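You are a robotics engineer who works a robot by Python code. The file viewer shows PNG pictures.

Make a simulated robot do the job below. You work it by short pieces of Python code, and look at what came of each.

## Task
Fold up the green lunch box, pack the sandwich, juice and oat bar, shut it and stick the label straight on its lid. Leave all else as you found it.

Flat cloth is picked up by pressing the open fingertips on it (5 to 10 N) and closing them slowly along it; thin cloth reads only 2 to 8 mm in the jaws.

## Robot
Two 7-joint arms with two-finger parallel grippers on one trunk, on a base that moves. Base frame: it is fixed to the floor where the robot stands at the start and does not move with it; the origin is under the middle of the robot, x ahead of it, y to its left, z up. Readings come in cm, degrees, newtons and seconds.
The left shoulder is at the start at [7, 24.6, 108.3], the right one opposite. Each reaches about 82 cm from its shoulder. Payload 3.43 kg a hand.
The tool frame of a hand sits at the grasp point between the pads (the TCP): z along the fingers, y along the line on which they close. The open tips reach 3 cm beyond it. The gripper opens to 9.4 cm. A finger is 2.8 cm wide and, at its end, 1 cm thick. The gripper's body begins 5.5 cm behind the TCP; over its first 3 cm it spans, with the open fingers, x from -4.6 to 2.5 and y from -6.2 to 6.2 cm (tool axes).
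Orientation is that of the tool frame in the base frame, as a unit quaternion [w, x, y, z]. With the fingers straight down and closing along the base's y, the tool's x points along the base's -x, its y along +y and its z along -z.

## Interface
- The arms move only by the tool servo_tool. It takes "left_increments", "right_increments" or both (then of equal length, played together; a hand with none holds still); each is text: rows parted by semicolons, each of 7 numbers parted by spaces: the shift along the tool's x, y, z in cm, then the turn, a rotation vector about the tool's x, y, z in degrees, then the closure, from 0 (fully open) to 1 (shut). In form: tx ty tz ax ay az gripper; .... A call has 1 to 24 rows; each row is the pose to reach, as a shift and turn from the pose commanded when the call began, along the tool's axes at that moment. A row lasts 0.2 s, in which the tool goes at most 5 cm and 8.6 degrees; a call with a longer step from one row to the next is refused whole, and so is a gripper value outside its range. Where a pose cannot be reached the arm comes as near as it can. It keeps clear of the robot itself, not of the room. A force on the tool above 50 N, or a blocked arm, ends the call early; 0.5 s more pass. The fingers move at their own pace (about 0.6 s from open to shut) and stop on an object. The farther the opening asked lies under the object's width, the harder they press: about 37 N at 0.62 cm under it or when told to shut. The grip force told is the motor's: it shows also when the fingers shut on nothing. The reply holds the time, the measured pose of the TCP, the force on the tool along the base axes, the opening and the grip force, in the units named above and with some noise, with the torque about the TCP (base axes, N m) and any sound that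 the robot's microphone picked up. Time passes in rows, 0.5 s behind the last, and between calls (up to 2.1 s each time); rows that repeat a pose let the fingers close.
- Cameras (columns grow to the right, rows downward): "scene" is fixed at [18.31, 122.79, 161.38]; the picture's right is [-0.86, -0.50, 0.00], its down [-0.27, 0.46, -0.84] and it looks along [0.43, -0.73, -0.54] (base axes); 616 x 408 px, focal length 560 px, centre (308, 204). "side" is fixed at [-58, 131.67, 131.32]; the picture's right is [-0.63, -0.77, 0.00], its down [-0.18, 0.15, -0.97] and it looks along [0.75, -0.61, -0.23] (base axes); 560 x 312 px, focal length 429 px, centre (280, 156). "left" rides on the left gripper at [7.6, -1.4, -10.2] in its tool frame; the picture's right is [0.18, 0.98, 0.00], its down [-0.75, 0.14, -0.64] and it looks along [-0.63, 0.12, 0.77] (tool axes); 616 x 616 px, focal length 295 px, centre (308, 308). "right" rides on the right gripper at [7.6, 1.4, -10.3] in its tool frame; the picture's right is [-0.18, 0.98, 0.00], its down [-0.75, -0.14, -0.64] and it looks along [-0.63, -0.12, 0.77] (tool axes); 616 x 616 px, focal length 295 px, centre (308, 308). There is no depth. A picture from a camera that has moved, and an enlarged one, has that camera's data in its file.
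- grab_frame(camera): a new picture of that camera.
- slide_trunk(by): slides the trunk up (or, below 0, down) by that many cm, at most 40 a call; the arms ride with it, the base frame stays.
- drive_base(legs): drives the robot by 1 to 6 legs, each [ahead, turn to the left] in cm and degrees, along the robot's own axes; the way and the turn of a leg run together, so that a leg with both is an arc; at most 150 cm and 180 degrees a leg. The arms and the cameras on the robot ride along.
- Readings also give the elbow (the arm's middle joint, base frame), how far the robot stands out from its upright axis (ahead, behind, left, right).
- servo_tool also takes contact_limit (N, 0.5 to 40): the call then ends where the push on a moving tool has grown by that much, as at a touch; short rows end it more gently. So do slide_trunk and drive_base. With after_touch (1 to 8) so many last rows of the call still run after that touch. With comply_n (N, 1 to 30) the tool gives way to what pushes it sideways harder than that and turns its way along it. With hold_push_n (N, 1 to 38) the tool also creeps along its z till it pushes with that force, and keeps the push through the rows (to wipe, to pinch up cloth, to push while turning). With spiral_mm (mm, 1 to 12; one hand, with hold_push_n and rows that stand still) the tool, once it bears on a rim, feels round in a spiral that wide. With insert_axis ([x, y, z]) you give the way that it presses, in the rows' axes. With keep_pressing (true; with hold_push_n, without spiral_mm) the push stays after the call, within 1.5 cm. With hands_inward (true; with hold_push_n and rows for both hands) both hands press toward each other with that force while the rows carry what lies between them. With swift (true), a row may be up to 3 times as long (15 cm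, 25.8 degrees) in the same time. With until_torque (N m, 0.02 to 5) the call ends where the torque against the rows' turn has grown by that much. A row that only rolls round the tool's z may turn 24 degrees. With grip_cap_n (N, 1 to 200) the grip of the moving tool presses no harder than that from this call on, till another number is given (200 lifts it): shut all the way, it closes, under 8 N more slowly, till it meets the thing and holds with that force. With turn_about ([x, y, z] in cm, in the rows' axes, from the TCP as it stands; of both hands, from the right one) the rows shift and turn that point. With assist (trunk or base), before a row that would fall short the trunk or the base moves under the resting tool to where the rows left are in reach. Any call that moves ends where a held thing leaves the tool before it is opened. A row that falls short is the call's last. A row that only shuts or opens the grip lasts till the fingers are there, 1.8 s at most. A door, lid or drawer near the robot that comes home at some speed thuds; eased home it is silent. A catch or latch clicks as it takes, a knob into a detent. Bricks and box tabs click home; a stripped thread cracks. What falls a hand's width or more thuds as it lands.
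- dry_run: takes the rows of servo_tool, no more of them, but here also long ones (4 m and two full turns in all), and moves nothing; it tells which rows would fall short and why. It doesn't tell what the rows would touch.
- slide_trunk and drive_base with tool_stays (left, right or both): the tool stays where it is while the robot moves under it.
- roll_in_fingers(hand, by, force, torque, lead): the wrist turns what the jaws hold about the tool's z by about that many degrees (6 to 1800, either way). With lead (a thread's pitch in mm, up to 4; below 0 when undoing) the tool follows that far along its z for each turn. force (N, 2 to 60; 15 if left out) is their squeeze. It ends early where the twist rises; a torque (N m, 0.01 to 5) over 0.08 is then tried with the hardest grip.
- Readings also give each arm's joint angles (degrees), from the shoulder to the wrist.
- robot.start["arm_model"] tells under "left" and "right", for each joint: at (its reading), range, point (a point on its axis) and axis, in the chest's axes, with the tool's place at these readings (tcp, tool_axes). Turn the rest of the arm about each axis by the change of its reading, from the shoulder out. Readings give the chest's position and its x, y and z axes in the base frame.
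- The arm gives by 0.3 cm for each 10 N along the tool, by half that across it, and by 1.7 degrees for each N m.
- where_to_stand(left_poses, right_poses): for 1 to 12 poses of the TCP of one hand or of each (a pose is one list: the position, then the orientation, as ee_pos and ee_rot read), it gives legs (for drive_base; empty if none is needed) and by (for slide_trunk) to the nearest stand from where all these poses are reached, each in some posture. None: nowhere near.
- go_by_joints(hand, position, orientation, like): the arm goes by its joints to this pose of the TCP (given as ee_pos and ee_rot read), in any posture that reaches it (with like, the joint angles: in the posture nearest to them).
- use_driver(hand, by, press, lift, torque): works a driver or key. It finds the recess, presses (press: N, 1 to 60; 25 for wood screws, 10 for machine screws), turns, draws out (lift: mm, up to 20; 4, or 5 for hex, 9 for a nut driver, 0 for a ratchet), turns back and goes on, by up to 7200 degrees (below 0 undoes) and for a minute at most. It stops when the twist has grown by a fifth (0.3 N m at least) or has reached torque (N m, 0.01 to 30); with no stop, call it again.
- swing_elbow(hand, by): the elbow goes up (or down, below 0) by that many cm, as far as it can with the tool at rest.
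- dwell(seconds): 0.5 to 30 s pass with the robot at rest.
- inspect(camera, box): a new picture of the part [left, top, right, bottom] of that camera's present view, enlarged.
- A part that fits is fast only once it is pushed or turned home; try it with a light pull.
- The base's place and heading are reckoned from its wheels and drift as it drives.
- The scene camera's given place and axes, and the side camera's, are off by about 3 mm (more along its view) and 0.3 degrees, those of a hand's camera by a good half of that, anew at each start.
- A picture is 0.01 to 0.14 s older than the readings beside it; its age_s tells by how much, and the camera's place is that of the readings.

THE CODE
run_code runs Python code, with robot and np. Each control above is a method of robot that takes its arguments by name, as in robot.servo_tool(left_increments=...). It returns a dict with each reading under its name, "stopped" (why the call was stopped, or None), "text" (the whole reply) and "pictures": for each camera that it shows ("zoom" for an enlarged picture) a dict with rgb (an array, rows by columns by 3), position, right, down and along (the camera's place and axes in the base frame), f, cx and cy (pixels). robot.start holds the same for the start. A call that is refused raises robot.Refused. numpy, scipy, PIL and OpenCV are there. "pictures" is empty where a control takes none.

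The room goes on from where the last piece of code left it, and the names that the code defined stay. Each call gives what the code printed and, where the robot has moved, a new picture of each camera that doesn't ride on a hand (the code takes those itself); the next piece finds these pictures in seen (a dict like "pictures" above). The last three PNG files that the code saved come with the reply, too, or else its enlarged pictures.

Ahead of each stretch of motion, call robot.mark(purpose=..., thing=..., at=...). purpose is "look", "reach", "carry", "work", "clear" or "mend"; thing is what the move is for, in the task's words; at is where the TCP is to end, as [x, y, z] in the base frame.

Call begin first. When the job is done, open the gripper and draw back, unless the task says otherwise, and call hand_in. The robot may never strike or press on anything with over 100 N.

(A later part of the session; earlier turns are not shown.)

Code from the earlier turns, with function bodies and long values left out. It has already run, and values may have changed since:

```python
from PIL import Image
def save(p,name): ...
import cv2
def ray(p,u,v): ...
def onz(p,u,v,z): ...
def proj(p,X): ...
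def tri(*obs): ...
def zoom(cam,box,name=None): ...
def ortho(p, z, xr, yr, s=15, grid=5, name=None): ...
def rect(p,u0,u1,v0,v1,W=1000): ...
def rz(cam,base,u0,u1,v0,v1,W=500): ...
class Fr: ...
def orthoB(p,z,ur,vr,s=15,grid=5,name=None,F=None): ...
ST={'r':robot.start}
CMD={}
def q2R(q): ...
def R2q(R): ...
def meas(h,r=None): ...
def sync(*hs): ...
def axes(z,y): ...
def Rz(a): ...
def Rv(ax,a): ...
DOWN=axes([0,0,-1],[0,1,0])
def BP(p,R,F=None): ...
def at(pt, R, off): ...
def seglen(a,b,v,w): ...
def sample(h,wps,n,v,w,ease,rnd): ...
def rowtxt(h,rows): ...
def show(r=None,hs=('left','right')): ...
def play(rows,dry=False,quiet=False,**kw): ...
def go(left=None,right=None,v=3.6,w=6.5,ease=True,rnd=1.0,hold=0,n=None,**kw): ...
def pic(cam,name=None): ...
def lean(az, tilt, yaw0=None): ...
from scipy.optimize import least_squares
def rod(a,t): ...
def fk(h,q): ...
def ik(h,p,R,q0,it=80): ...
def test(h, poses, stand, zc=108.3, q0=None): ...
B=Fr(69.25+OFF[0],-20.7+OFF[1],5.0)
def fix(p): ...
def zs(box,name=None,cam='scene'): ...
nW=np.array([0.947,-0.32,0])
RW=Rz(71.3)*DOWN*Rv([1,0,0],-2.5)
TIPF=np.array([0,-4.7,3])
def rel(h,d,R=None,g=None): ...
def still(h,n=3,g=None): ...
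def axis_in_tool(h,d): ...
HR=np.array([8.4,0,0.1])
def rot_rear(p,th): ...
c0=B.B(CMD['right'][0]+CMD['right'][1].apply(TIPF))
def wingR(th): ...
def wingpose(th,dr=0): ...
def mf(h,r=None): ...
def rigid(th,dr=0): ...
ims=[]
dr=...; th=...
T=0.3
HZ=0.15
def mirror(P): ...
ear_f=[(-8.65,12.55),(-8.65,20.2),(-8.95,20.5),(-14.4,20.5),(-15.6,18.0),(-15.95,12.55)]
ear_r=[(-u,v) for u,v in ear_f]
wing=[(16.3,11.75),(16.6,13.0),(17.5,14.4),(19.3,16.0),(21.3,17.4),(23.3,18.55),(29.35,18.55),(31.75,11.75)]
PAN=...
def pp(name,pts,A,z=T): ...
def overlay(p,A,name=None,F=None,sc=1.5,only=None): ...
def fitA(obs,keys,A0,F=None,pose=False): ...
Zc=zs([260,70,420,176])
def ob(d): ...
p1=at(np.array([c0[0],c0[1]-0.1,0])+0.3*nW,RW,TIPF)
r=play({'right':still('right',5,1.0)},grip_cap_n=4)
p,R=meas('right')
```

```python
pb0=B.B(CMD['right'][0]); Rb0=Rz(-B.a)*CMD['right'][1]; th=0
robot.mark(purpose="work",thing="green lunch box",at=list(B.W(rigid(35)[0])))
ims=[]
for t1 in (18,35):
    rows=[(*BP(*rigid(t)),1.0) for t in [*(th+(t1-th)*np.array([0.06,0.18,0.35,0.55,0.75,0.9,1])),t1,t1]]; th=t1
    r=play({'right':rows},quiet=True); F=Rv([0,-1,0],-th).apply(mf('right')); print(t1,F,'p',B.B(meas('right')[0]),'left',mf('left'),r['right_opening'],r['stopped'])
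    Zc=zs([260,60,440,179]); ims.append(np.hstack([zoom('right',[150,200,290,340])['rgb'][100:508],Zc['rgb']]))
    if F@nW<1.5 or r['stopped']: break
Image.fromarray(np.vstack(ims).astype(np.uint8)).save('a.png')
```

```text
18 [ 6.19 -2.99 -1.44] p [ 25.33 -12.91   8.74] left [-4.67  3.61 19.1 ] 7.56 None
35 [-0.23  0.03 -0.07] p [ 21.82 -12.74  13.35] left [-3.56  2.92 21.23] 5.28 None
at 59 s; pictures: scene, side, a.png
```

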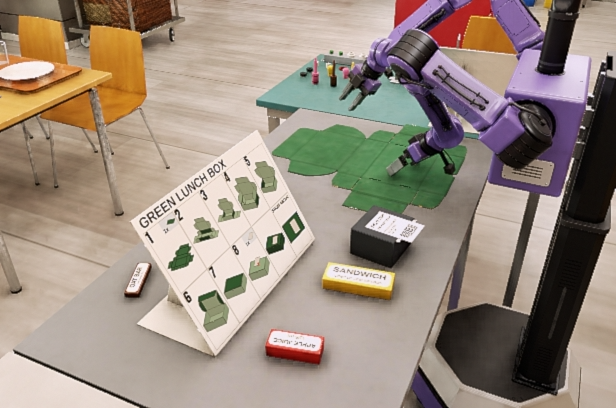

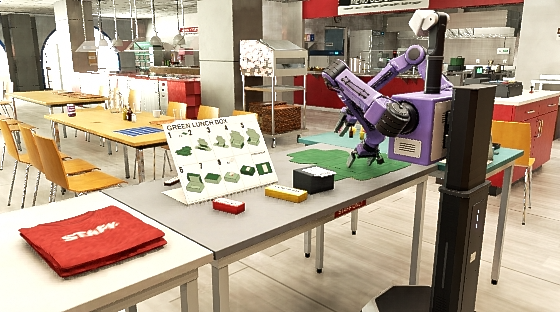

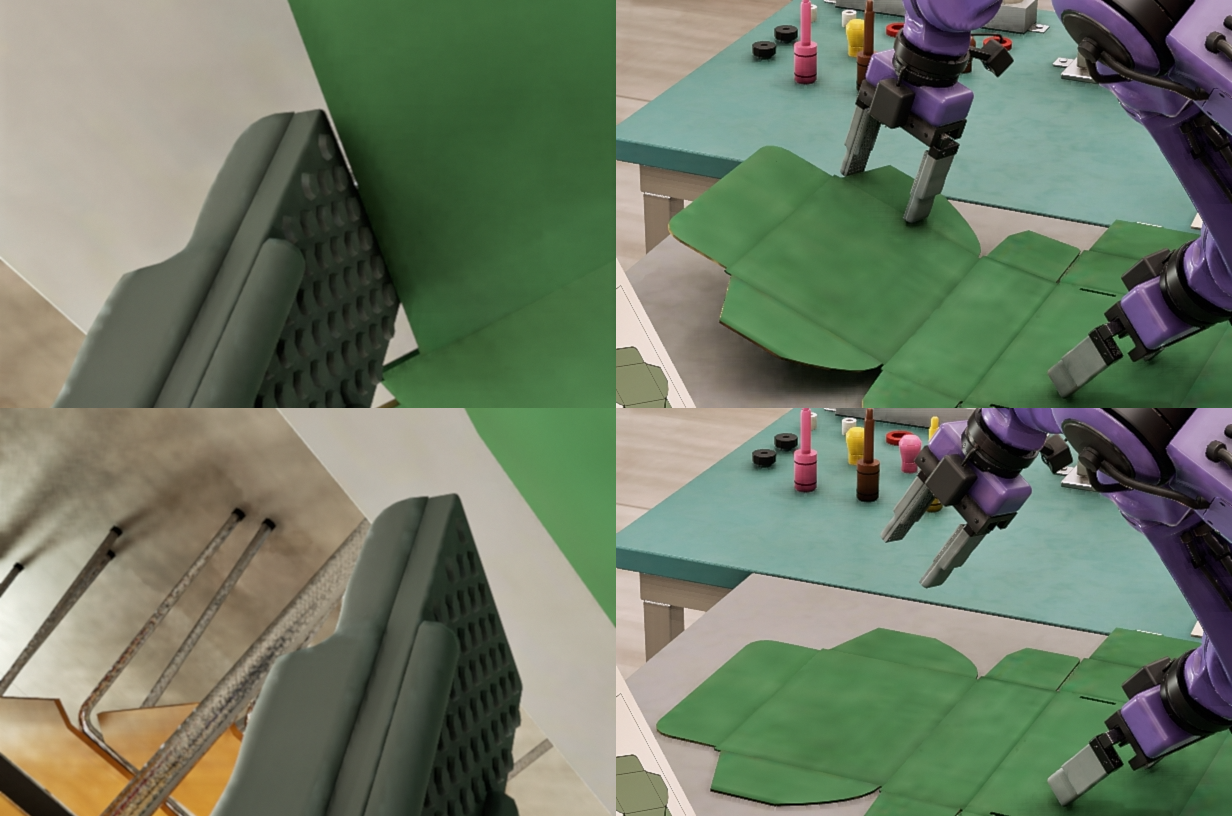

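```python
overlay(zs([265,115,475,225]),{},'a.png',sc=2);
Zs=zs([280,125,370,175],'b.png',cam='side');
Zt=zs([245,85,345,151],'c.png');
print(ST['r']['text'])
```

```text
time: 57.7
left_ee_pos: [66.34, -17.07, 83.49]
left_ee_rot: [0.342, 0.166, 0.923, -0.062]
left_force: [-3.9, 1.6, 20.8]
left_mean force: [-3.8, 2.6, 21.23]
left_still pressing with: 20
left_moment: [-0.04, -0.05, -0.06]
left_opening: 9.41
left_finger_force: 0.0
left_joint angles: [124.6, 4.2, 48.1, 133.1, -122.2, -62.3, 143.5]
left_elbow: [58.95, 8.72, 123.11]
right_ee_pos: [92.36, -31.67, 93.35]
right_ee_rot: [0.237, -0.596, 0.753, -0.146]
right_force: [0.5, 0.4, 0.7]
right_mean force: [-0.15, 0.02, -0.19]
right_moment: [0.0, -0.01, 0.0]
right_opening: 5.28
right_finger_force: 0.0
right_joint angles: [143.5, 5.7, 13.2, 99.1, -42.4, -21.4, -20.1]
right_elbow: [57.77, -43.13, 129.46]
right joints allow a turn about the tool's z of: [190.0, -180.0]
trunk travel left (down, up): [-66.4, 17.6]
robot x, y, heading: [29.0, -18.5, 5.2]
stands out: [66.7, 27.2, 32.5, 32.5]
chest position: [28.93, -18.34, 108.39]
chest axes: [[0.9962, 0.0869, 0.0021], [-0.0869, 0.9962, -0.0005], [-0.0022, 0.0003, 1.0]]
at 61 s; pictures: a.png, b.png, c.png
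```

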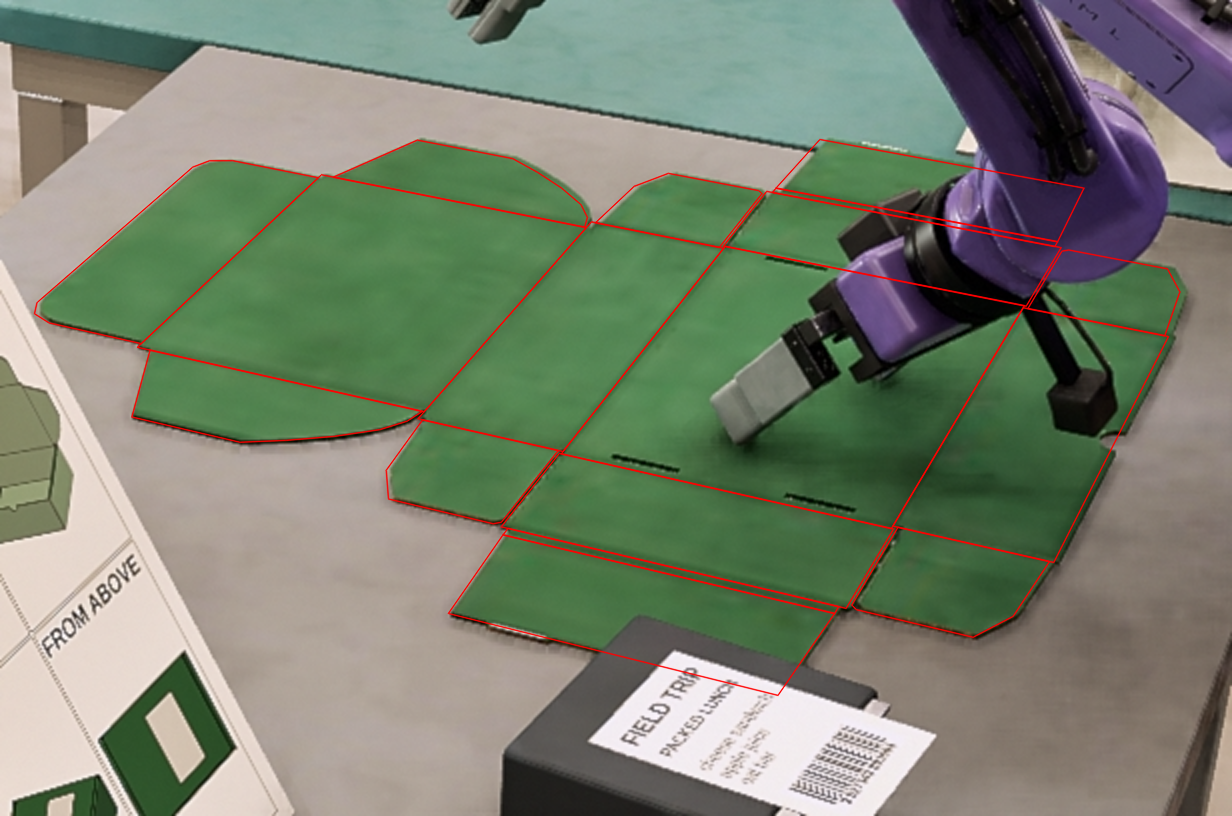

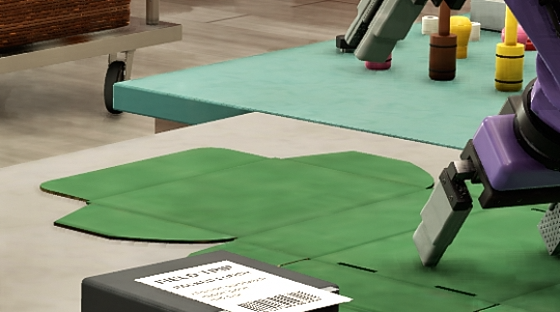

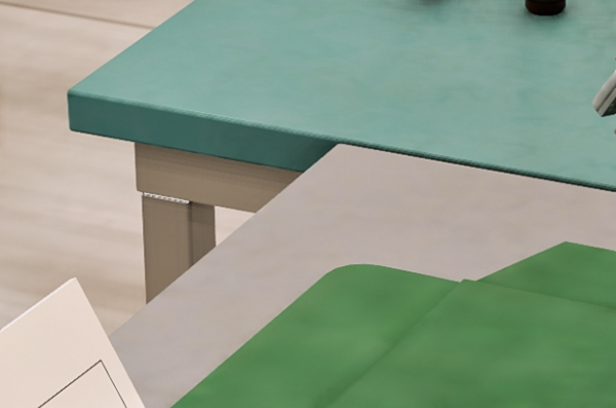

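```python
r=robot.dwell(seconds=0.5); ST['r']=r; print(r['time']); show()
```

```text
61.1
L box [-2.83  4.07  3.49] z [ 0.59 -0.28 -0.76] y [ 0.43  0.9  -0.  ] F [-3.47  2.81 20.8 ] open 9.41 gf 0.0 err [-0.26 -0.09  0.14] q [ 125.    4.   48.  133. -122.  -62.  144.]
R box [ 21.81 -12.73  13.34] z [ 0.53  0.02 -0.85] y [-0.8   0.32 -0.5 ] F [-0.62 -0.15 -0.5 ] open 0.0 gf 10.1 err [ 0.17 -0.    0.05] q [144.   6.  13.  99. -42. -21. -20.]
  >> left_mean force: [-3.56, 2.09, 21.42]
  >> right_mean force: [-0.18, -0.08, 0.01]
at 61 s; pictures: scene, side
```

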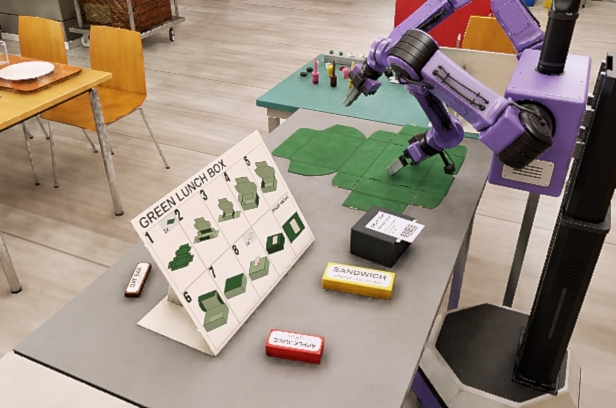

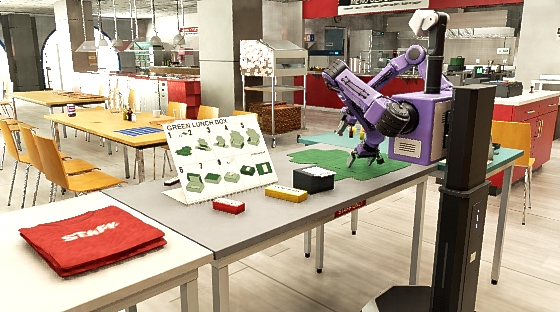

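```python
B=Fr(*B.W([-0.25,0,0])[:2],5.0)   # the blank has slid a little
sync('right')
TIPI=np.array([-1.4,-4.7,3])
def handR(psi,rho,pitch=-2.5): return Rz(psi)*DOWN*Rv([1,0,0],pitch)*Rv([0,1,0],-rho)
print(handR(73.3,30).as_matrix())
ci=np.array([31.40,-12.75,0])
RW=handR(73.3,0)
p1=at(ci+0.4*nW,RW,TIPI)
robot.mark(purpose="mend",thing="green lunch box",at=list(B.W(p1)))
r=go(right=[(*BP(p1+[0.2,0,3],RW),0.0),BP(p1+[0,0,0.45],RW)],v=2.5,grip_cap_n=200)
r=go(right=[rel('right',[0,0,-0.8])],n=6,ease=False,contact_limit=2.5)
r=go(right=[rel('right',-0.5*nW+[0,0,-0.03])],n=2,ease=False,hold=2)
p,R=meas('right'); print('pad inner corner',B.B(p+R.apply(TIPI)))
Z=zoom('right',[150,200,290,340],'a.png');
```

```text
[[-0.27 -0.96  0.11]
 [-0.82  0.29  0.49]
 [-0.5   0.04 -0.87]]
R box [ 27.   -12.96   3.62] z [-0.04  0.01 -1.  ] y [-0.96  0.29  0.04] F [ 0.26 -0.42  0.2 ] open 9.39 gf 0.1 err [-0.01 -0.06 -0.03] q [100.   5.  32.  35.  -8. -86. -34.]
R box [ 27.09 -13.01   3.22] z [-0.03  0.   -1.  ] y [-0.96  0.29  0.03] F [-0.27  0.33  2.  ] open 9.38 gf 0.1 err [0. 0. 0.] q [100.   5.  31.  35.  -8. -86. -34.]
STOPPED stopped in row 5 (right hand): the force on the tool changed by as much as was asked; the commanded pose now lies on the row's line, as far along as the tool got
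R box [ 26.68 -12.67   3.1 ] z [-0.03  0.   -1.  ] y [-0.96  0.29  0.03] F [ 1.05 -0.59  1.6 ] open 9.39 gf 0.1 err [ 0.06  0.18 -0.09] q [102.   5.  31.  39.  -9. -84. -34.]
  >> left_mean force: [-3.87, 2.0, 21.38]
  >> right_mean force: [1.25, -0.43, 1.34]
pad inner corner [ 31.48 -12.68  -0.06]
at 66 s; pictures: scene, side, a.png
```

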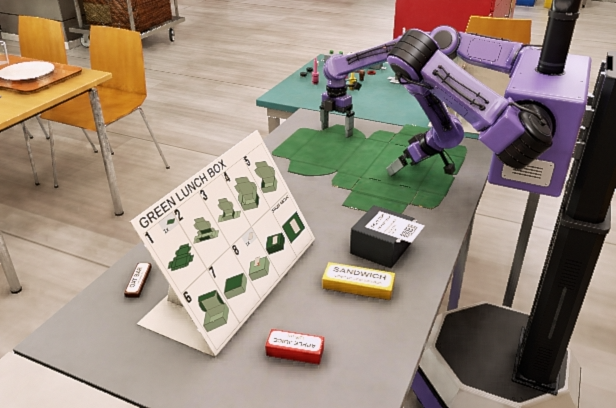

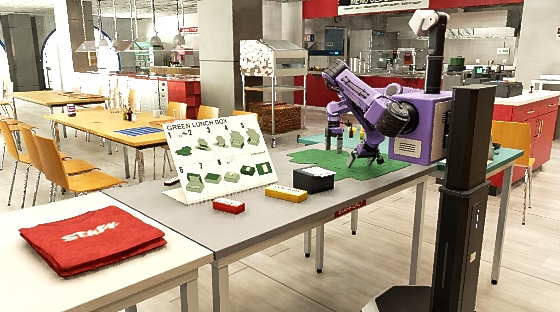

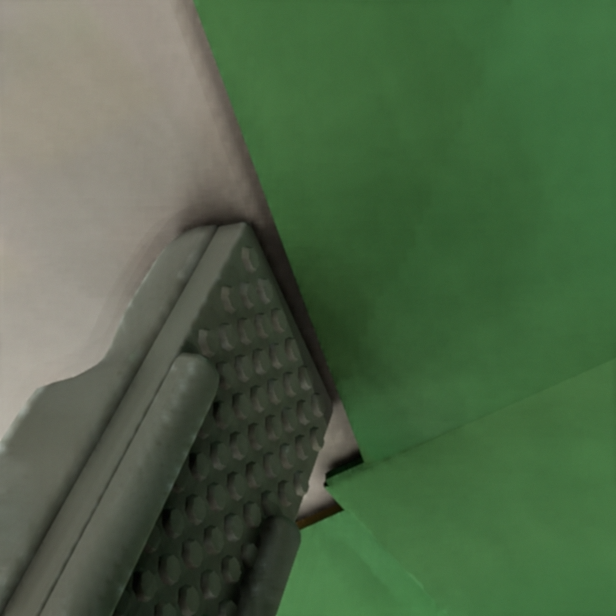

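```python
r=go(right=[rel('right',-0.33*nW)],n=1,hold=2)
F=mf('right')
if F@nW<4.5:
    r=go(right=[rel('right',-(6-F@nW)/30*nW)],n=1,hold=2)
Rb0=Rz(-B.a)*CMD['right'][1]; ci0=B.B(CMD['right'][0])+Rb0.apply(TIPI); print(ci0)
def liftpose(th,rho,dpsi,dr,dz=0):
    R=Rz(dpsi)*Rb0*Rv([0,1,0],-rho)
    return at(rot_rear(ci0-[dr,0,0],th)+[0,0,dz],R,TIPI),R
robot.mark(purpose="work",thing="green lunch box",at=list(B.W(liftpose(13,30,0,0.03)[0])))
ths=[1,3,5.5,8,10.5,12.3,13,13,13]; rhos=[0,4,11,18,25,29,30,30,30]
rows=[(*BP(*liftpose(t,ro,-2*ro/30,0.00018*t*t)),0.0) for t,ro in zip(ths,rhos)]
r=play({'right':rows}); th=13
print(Rv([0,-1,0],-th).apply(mf('right')))
Z=zoom('right',[150,180,310,340],'a.png'); zs([260,70,420,176],'b.png');
```

```text
R box [ 26.51 -12.67   3.17] z [-0.03  0.01 -1.  ] y [-0.96  0.29  0.03] F [ 5.86 -1.82  0.  ] open 9.39 gf 0.2 err [ 0.2   0.08 -0.02] q [103.   6.  30.  41.  -9. -82. -34.]
  >> left_mean force: [-5.04, 2.59, 21.94]
  >> right_mean force: [5.96, -0.82, 0.43]
[ 31.11 -12.75   0.03]
R box [ 25.49 -13.78   6.96] z [ 0.13  0.48 -0.87] y [-0.95  0.32  0.03] F [ 5.24 -3.17  0.7 ] open 9.39 gf 0.2 err [ 0.23  0.03 -0.24] q [110.  28.  40.  64.  -6. -62. -51.]
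  >> left_mean force: [-4.72, 3.35, 19.27]
  >> right_mean force: [5.25, -2.51, 0.44]
[ 4.98 -2.96 -0.7 ]
at 69 s; pictures: scene, side, a.png, b.png
```

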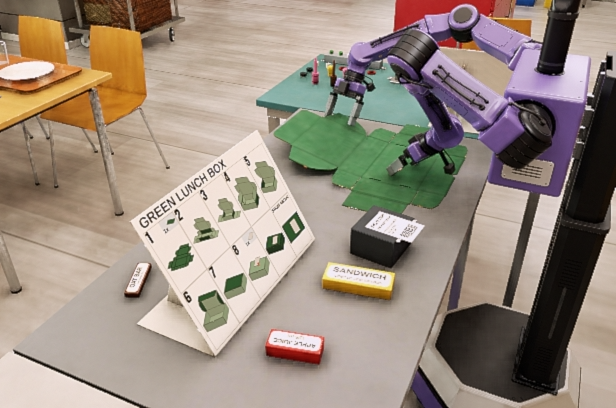

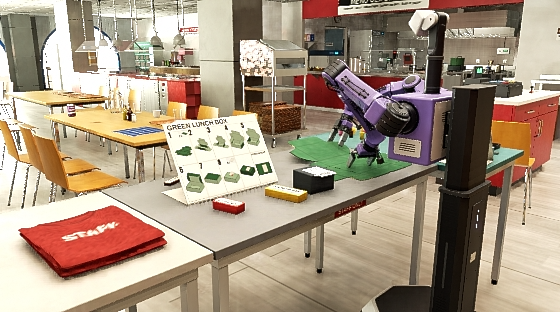

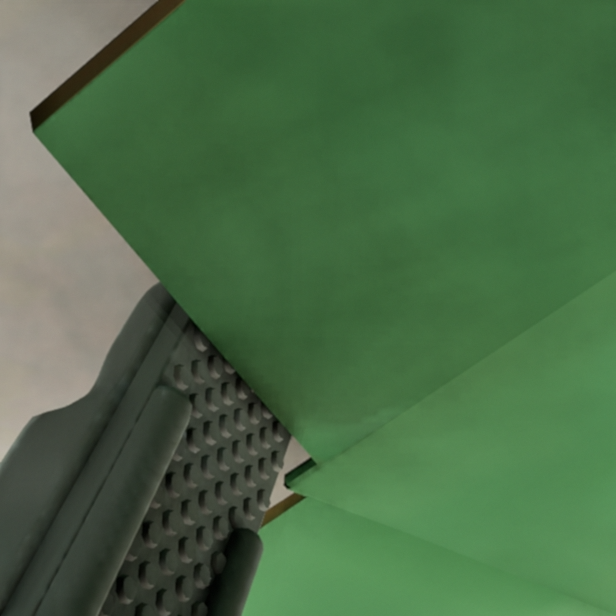

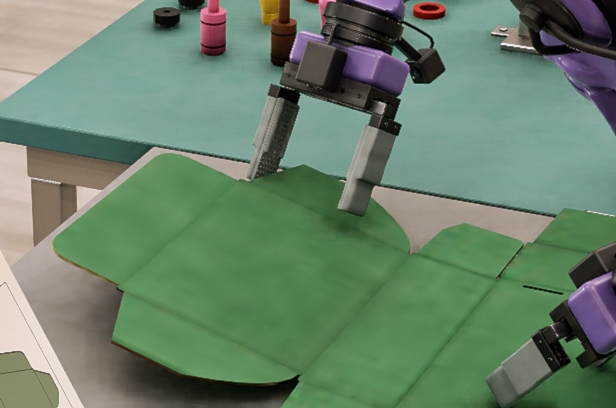

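```python
def dpsi(t): return np.degrees(np.arctan2(0.947,0.32*np.cos(np.radians(min(t*1.15,90)))))-1.0-73.3
def drf(t): return 0.0002*t*t
robot.mark(purpose="work",thing="green lunch box",at=list(B.W(liftpose(55,30,0,0.6)[0])))
ims=[]
for t1 in (34,55):
    ts=[*(th+(t1-th)*np.array([0.1,0.3,0.55,0.8,1])),t1,t1]
    rows=[(*BP(*liftpose(t,30,dpsi(t),drf(t))),0.0) for t in ts]; th=t1
    r=play({'right':rows},quiet=True); F=Rv([0,-1,0],-th).apply(mf('right')); print(t1,F,'p',B.B(meas('right')[0]),'left',mf('left'),r['stopped'])
    Zc=zs([270,50,450,169]); ims.append(np.hstack([zoom('right',[150,180,310,340])['rgb'][150:558],Zc['rgb']]))
    if np.linalg.norm(F)<1.0 or r['stopped']: break
Image.fromarray(np.vstack(ims).astype(np.uint8)).save('a.png')
```

```text
34 [ 4.3  -1.08 -1.49] p [ 22.12 -14.13  14.71] left [-4.66  2.95 19.24] None
55 [ 1.63 -0.38 -1.05] p [ 16.26 -14.61  20.27] left [-3.87  2.63 19.55] None
at 72 s; pictures: scene, side, a.png
```

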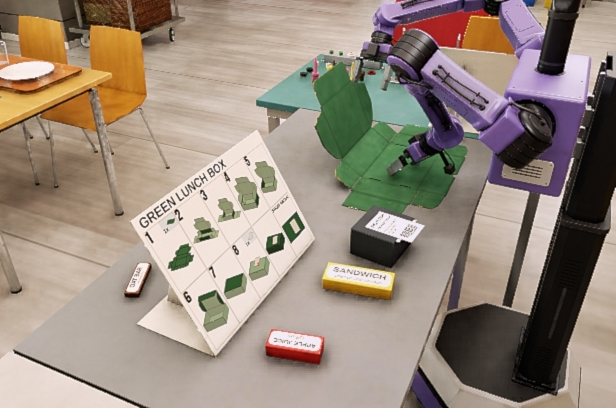

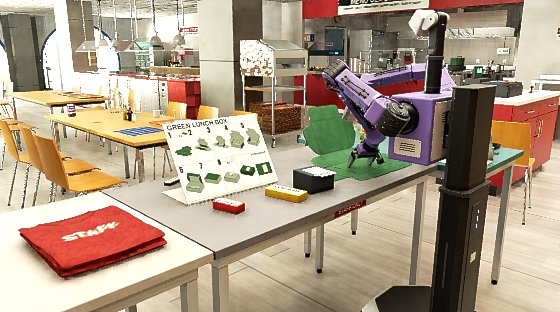

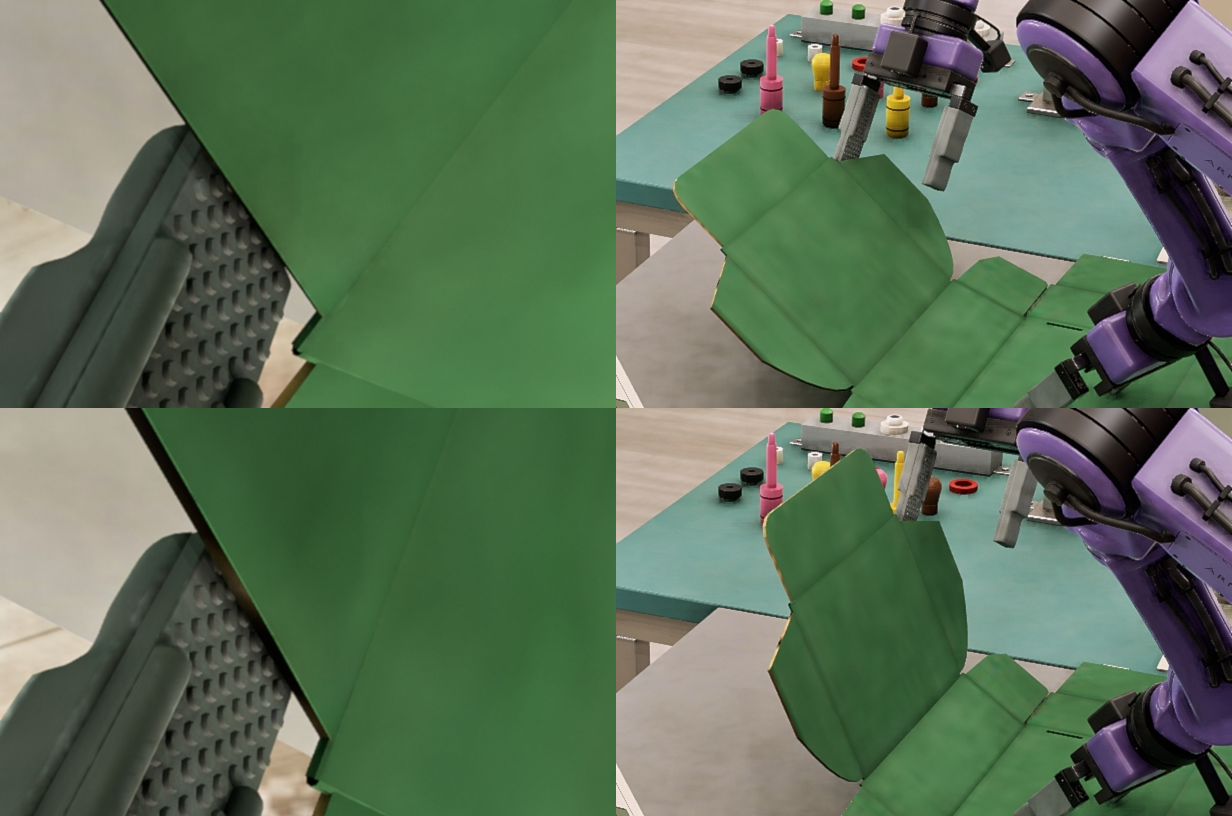

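```python
OFFB=B
fitA(ob([('wL',(29.35,18.55),(711,310)),('lid',(32.5,11.75),(722,248)),('lid',(16.2,11.75),(851,388)),('lid',(16.2,-11.75),(951,280)),('wR',(29.35,-18.55),(884,155)),('erR',(14.4,-20.5),(998,257))]),['rear','lid','wL','wR'],{'rear':30})
A=fitA(ob([('wL',(29.35,18.55),(769,670)),('lid',(32.5,11.75),(790,606)),('lid',(16.2,11.75),(861,781)),('lid',(16.2,-11.75),(965,673)),('wR',(29.35,-18.55),(940,521)),('erR',(14.4,-20.5),(1006,654))]),['rear','lid','wL','wR'],{'rear':30})
overlay(zs([270,50,480,220]),A,'a.png',sc=2);
```

```text
{'rear': np.float64(20.6), 'lid': np.float64(19.1), 'wL': np.float64(-3.3), 'wR': np.float64(2.7)} res [ 1.   1.   1.9  1.9  5.  -0.6 -0.5  1.4 -0.2 -0.2 -1.5 -1.3] 
{'rear': np.float64(35.3), 'lid': np.float64(27.6), 'wL': np.float64(-1.2), 'wR': np.float64(6.1)} res [ 0.7  2.2  0.   0.1  6.2 -1.  -3.7  1.7  0.1  0.2 -1.2 -1.5]
at 72 s; pictures: a.png
```

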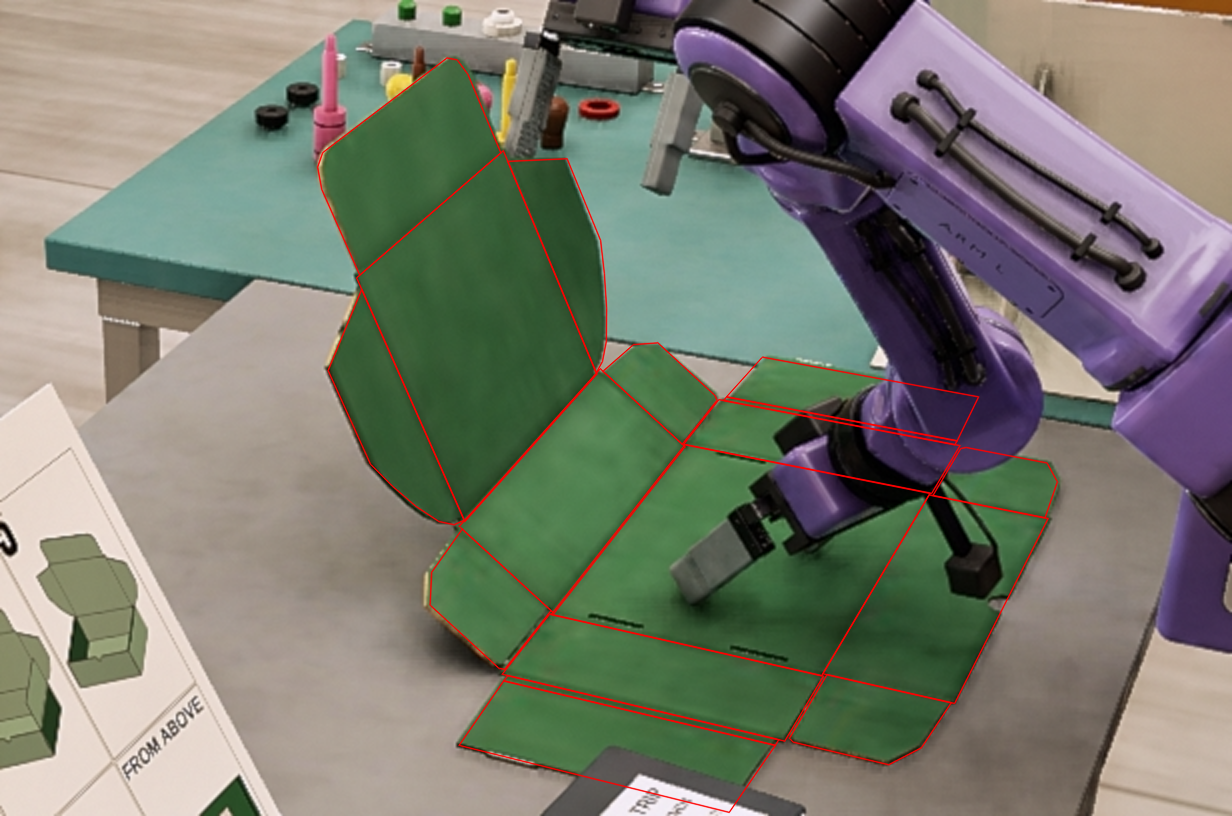

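```python
RG=handR(90,30,0)
pG=np.array([12.9,-15.6,18.0])
robot.mark(purpose="work",thing="green lunch box",at=list(B.W(pG)))
pc=B.B(CMD['right'][0])
r=go(right=[(*BP([15.0,-15.1,19.6],handR(87,30,-1)),0.35),(*BP(pG,RG),0.9)],n=8,ease=False)
r=play({'right':still('right',3,1.0)})
Z=pic('right','a.png'); Zc=zs([290,40,480,200]); overlay(Zc,{'rear':55,'lid':35},'b.png',sc=2);
Zd=zs([290,85,400,185],cam='side'); overlay(Zd,{'rear':55,'lid':35},'c.png',sc=2);
```

```text
R box [ 12.96 -15.5   17.98] z [-0.    0.51 -0.86] y [-1.    0.    0.01] F [ 1.83 -0.86  1.8 ] open 1.0 gf 0.6 err [ 0.06  0.1  -0.02] q [136.  47.  38.  94. -10. -74. -52.]
R box [ 13.19 -15.56  18.17] z [ 0.02  0.5  -0.86] y [-1.    0.01 -0.02] F [ 5.99 -0.42  2.  ] open 0.68 gf 37.1 err [0.29 0.04 0.17] q [137.  48.  37.  95. -12. -72. -52.]
  >> left_mean force: [-4.03, 2.69, 21.08]
  >> right_mean force: [4.82, 0.47, 2.35]
at 76 s; pictures: scene, side, a.png, b.png, c.png
```

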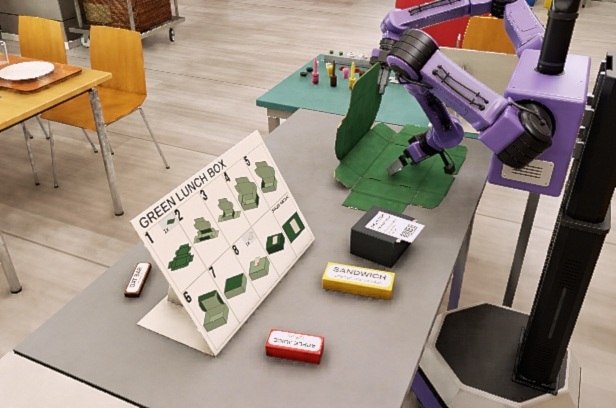

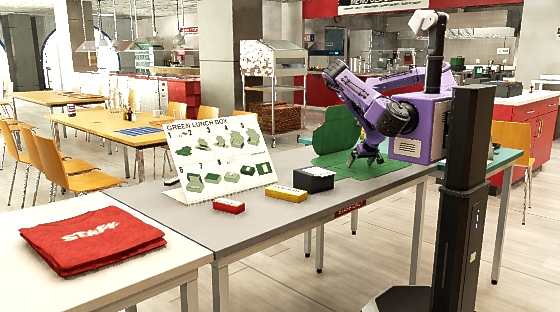

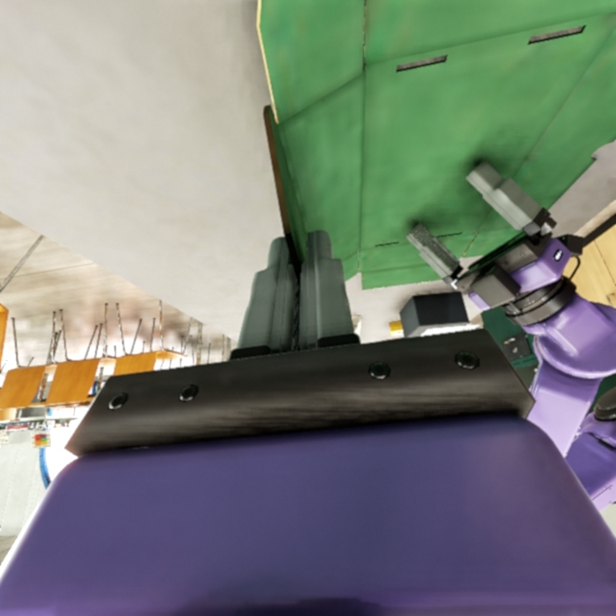

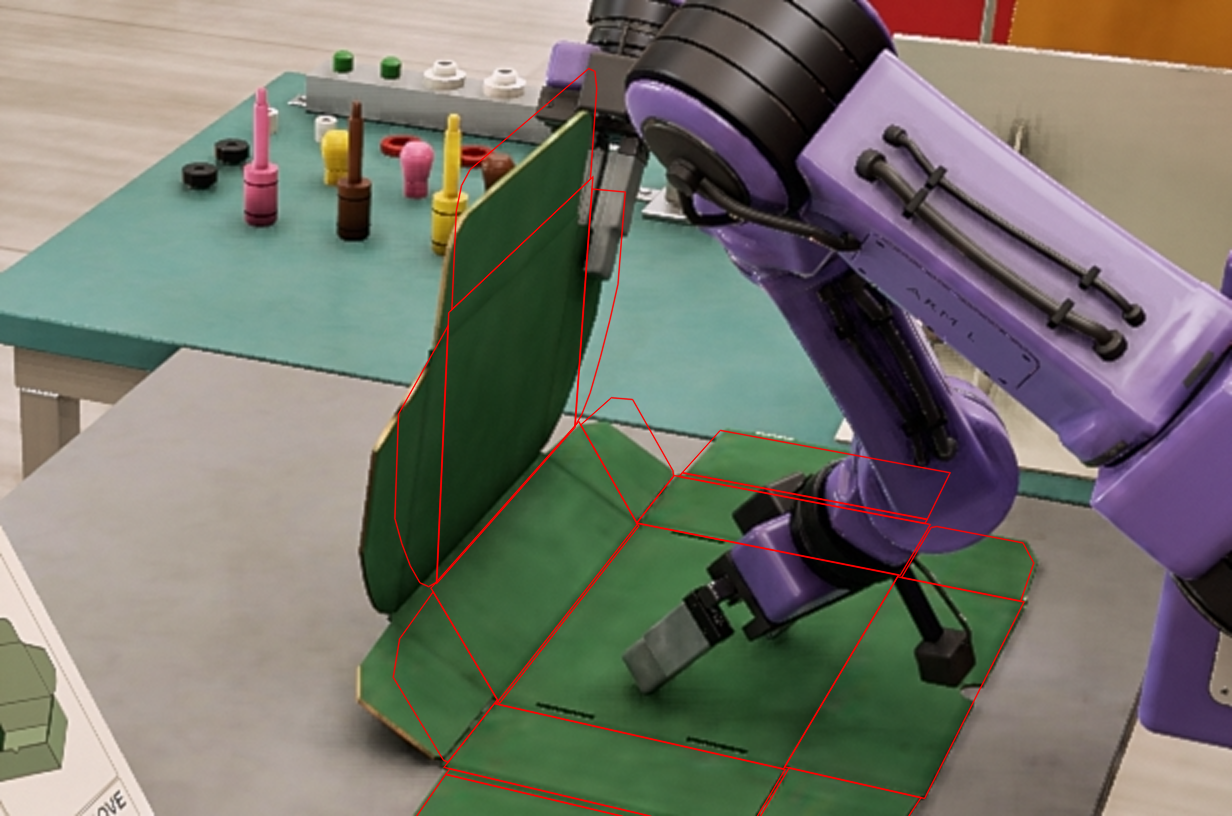

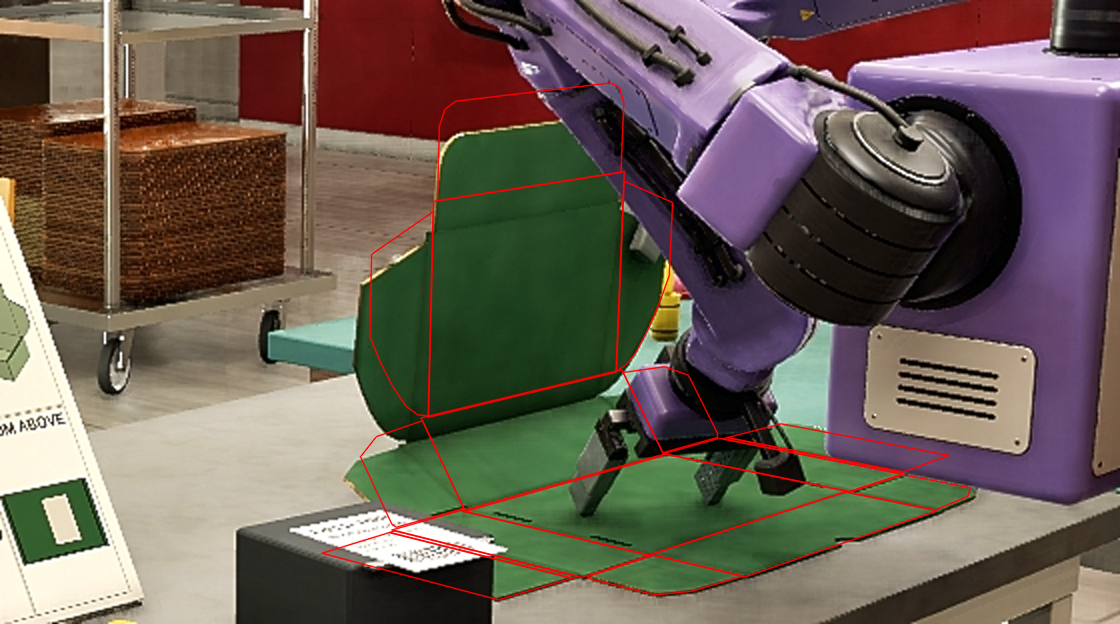

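```python
def h2(p,d): return [(p,k,pt,(uv[0]/2,uv[1]/2)) for k,pt,uv in d]
obs=h2(Zc,[('erL',(14.4,20.5),(362,698)),('erR',(14.4,-20.5),(608,424)),('lid',(16.2,11.75),(389,612)),('lid',(16.2,-11.75),(545,451)),('wL',(29.35,18.55),(374,456))])+h2(Zd,[('wL',(29.35,18.55),(361,284)),('lid',(32.5,11.75),(430,233)),('lid',(16.2,11.75),(408,440))])
A=fitA(obs,['rear','lid','wL'],{'rear':30,'lid':60})
print(pp('wR',[(31.75,-11.75),(29.35,-18.55)],A), ST['r']['right_moment'])
overlay(Z,A,'a.png');
```

```text
{'rear': np.float64(31.1), 'lid': np.float64(65.7), 'wL': np.float64(-4.2)} res [ 0.2  0.1 -1.6 -2.4  4.8  0.2 -3.   2.1  1.3 -2.1 -1.1  0.4 -0.3  0.5 -1.6  1.4] 
[[ 13.09 -11.75  19.61]
 [ 13.37 -18.55  17.22]] [0.08, -0.7, -0.2]
at 76 s; pictures: a.png
```

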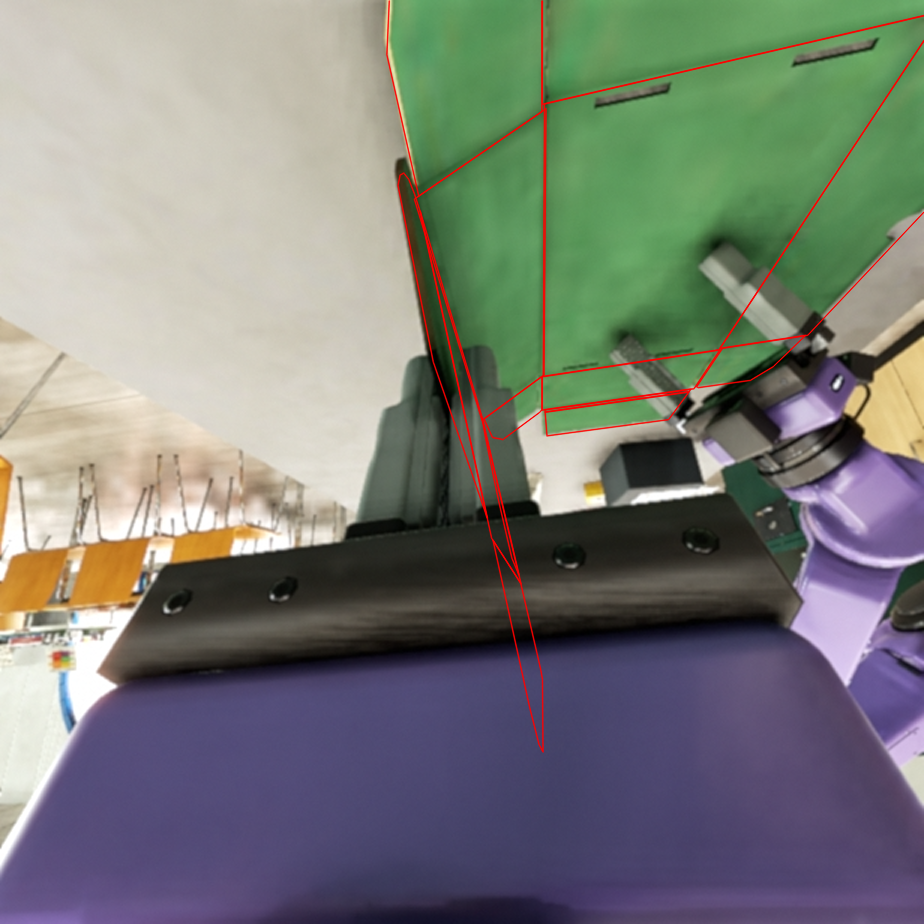

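```python
def lidgrip(rear,lidabs,r=9.6,v=-16.0,rho=18):
    c=HR+7.8*np.array([np.cos(np.radians(rear)),0,np.sin(np.radians(rear))]); c[2]+=0.05
    d=np.array([np.cos(np.radians(lidabs)),0,np.sin(np.radians(lidabs))])
    return c+r*d+[0,v,0], Rv([0,-1,0],lidabs-90)*handR(90,rho,0)
robot.mark(purpose="mend",thing="green lunch box",at=list(B.W(lidgrip(31,96)[0])))
r=play({'right':still('right',1,0.84)},quiet=True)
r=go(right=[(*BP(*lidgrip(31,96)),0.84)],n=4,ease=False)
r=play({'right':still('right',4,1.0)}); print(r['right_moment'])
Z=pic('right'); overlay(Z,{'rear':31,'lid':65},'a.png'); Zc=zs([290,40,480,200]); overlay(Zc,{'rear':31,'lid':65},'b.png',sc=2);
```

```text
R box [ 14.31 -16.08  13.94] z [ 0.09  0.32 -0.95] y [-1.   -0.01 -0.09] F [2.12 0.12 0.9 ] open 1.56 gf 0.7 err [ 0.22 -0.08  0.23] q [136.  41.  32.  97. -24. -63. -50.]
R box [ 14.29 -16.1   13.91] z [ 0.09  0.32 -0.94] y [-1.   -0.   -0.09] F [ 1.24 -0.71  1.6 ] open 0.63 gf 36.3 err [ 0.21 -0.1   0.2 ] q [136.  41.  32.  98. -24. -63. -50.]
  >> left_mean force: [-3.68, 2.68, 19.91]
  >> right_mean force: [1.55, 0.08, 1.67]
[-0.02, 0.06, -0.11]
at 80 s; pictures: scene, side, a.png, b.png
```

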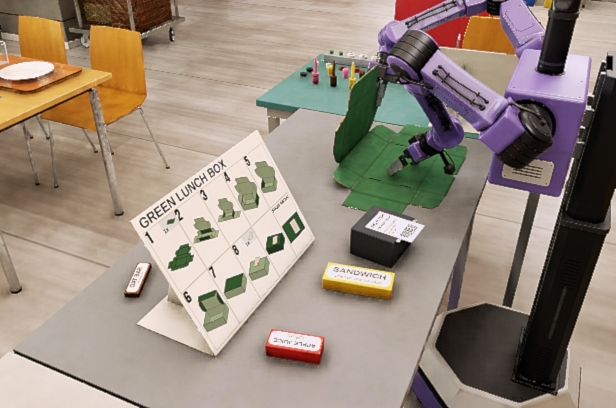

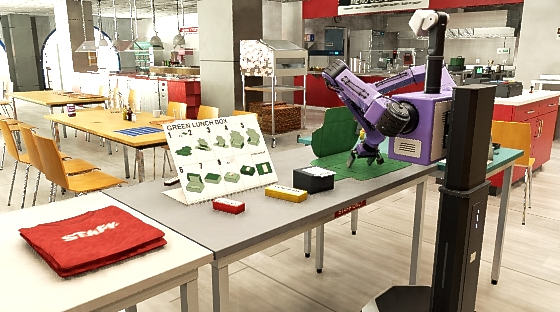

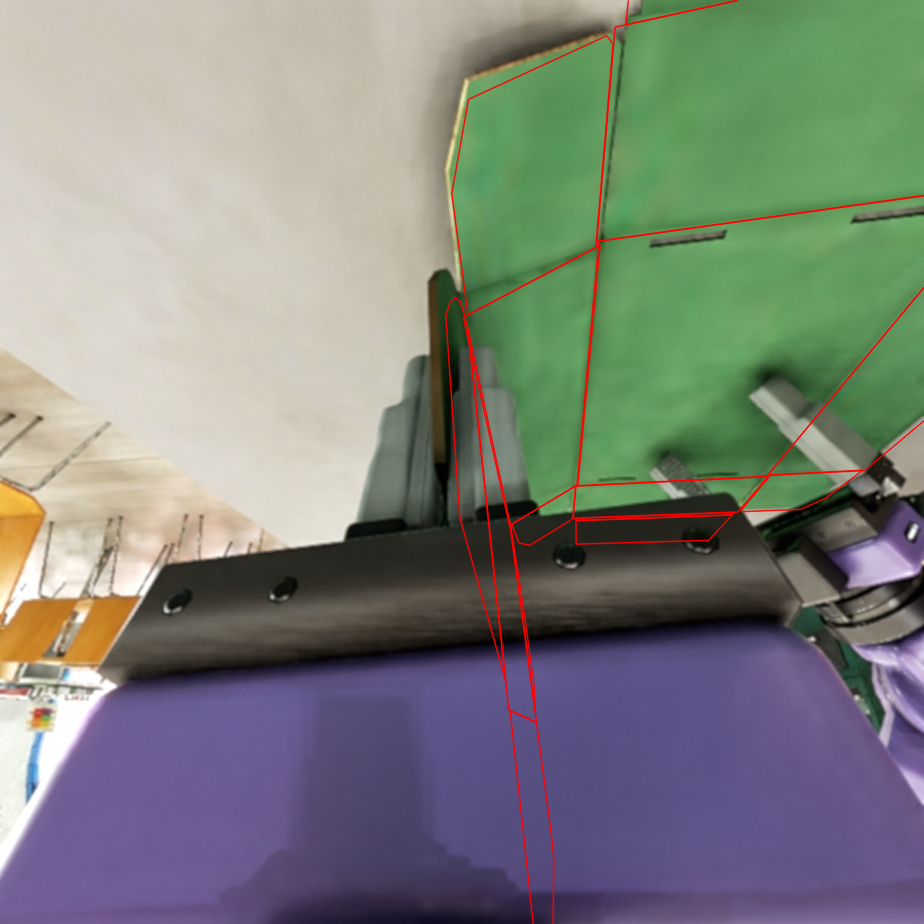

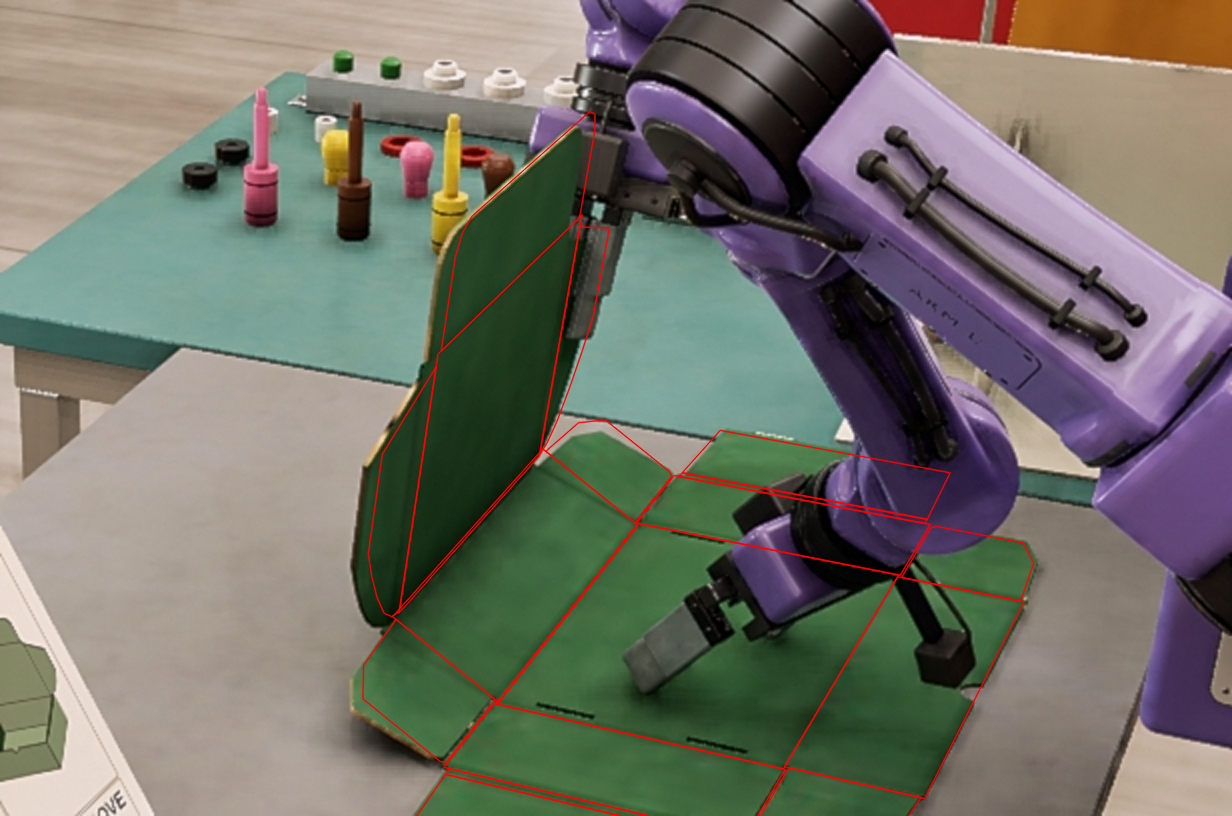

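```python
obs=h2(Zc,[('erL',(14.4,20.5),(355,709)),('erR',(14.4,-20.5),(603,432)),('erR',(15.6,-18),(573,435)),('lid',(16.2,11.75),(382,627)),('wL',(29.35,18.55),(366,468))])
A=fitA(obs,['rear','lid','wL'],{'rear':30,'lid':60})
ra0=A['rear']; 
def crease(a): return HR+[0,0,0.05]+7.8*np.array([np.cos(np.radians(a)),0,np.sin(np.radians(a))])
offG=B.B(CMD['right'][0])-crease(ra0); RbG=Rz(-B.a)*CMD['right'][1]
def chain(a,dl=0,dr=0):
    Q=Rv([0,-1,0],dl); return crease(a)+dr*np.array([np.cos(np.radians(a)),0,np.sin(np.radians(a))])+Q.apply(offG),Q*RbG
def moments(a):
    F=-mf('right'); M=-(np.array(ST['r']['right_moment'])@B.R)*100; p=B.B(meas('right')[0])
    Mc=-(M+np.cross(p-crease(a),F))[1]; Mr=-(M+np.cross(p-HR,F))[1]
    rad=F@np.array([np.cos(np.radians(a)),0,np.sin(np.radians(a))])
    print('a',a,'F',F,'radial %.1f'%rad,'M lid %.0f rear %.0f'%(Mc,Mr),'open',ST['r']['right_opening'],'left',mf('left')); return rad
robot.mark(purpose="work",thing="green lunch box",at=list(B.W(chain(80)[0])))
a=ra0; dr=0; moments(a)
for a1 in (52,80):
    ts=[*(a+(a1-a)*np.array([0.12,0.36,0.64,0.88,1])),a1,a1]; a=a1
    r=play({'right':[(*BP(*chain(t,0,dr)),1.0) for t in ts]},quiet=True); rad=moments(a)
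    if r['stopped']: print(r['stopped']); break
    dr-=np.clip((rad+1)/40,-0.2,0.2)
Zc=zs([290,40,480,200]); overlay(Zc,{'rear':a,'lid':95-a},'b.png',sc=2);
```

```text
{'rear': np.float64(22.0), 'lid': np.float64(76.9), 'wL': np.float64(-8.7)} res [-0.2  0.4 -2.8 -1.1 -1.8 -0.1  3.5  0.3  0.  -0. ] 
a 22.010613986560426 F [-1.55  0.06 -1.67] radial -2.1 M lid 25 rear 18 open 0.63 left [-3.43  2.99 19.91]
a 52 F [-3.4   2.48  2.78] radial 0.1 M lid -12 rear 22 open 0.63 left [-4.29  4.1  19.42]
a 80 F [-5.36  1.39 -0.25] radial -1.2 M lid -19 rear 22 open 0.64 left [-4.51  2.99 19.5 ]
at 83 s; pictures: scene, side, b.png
```

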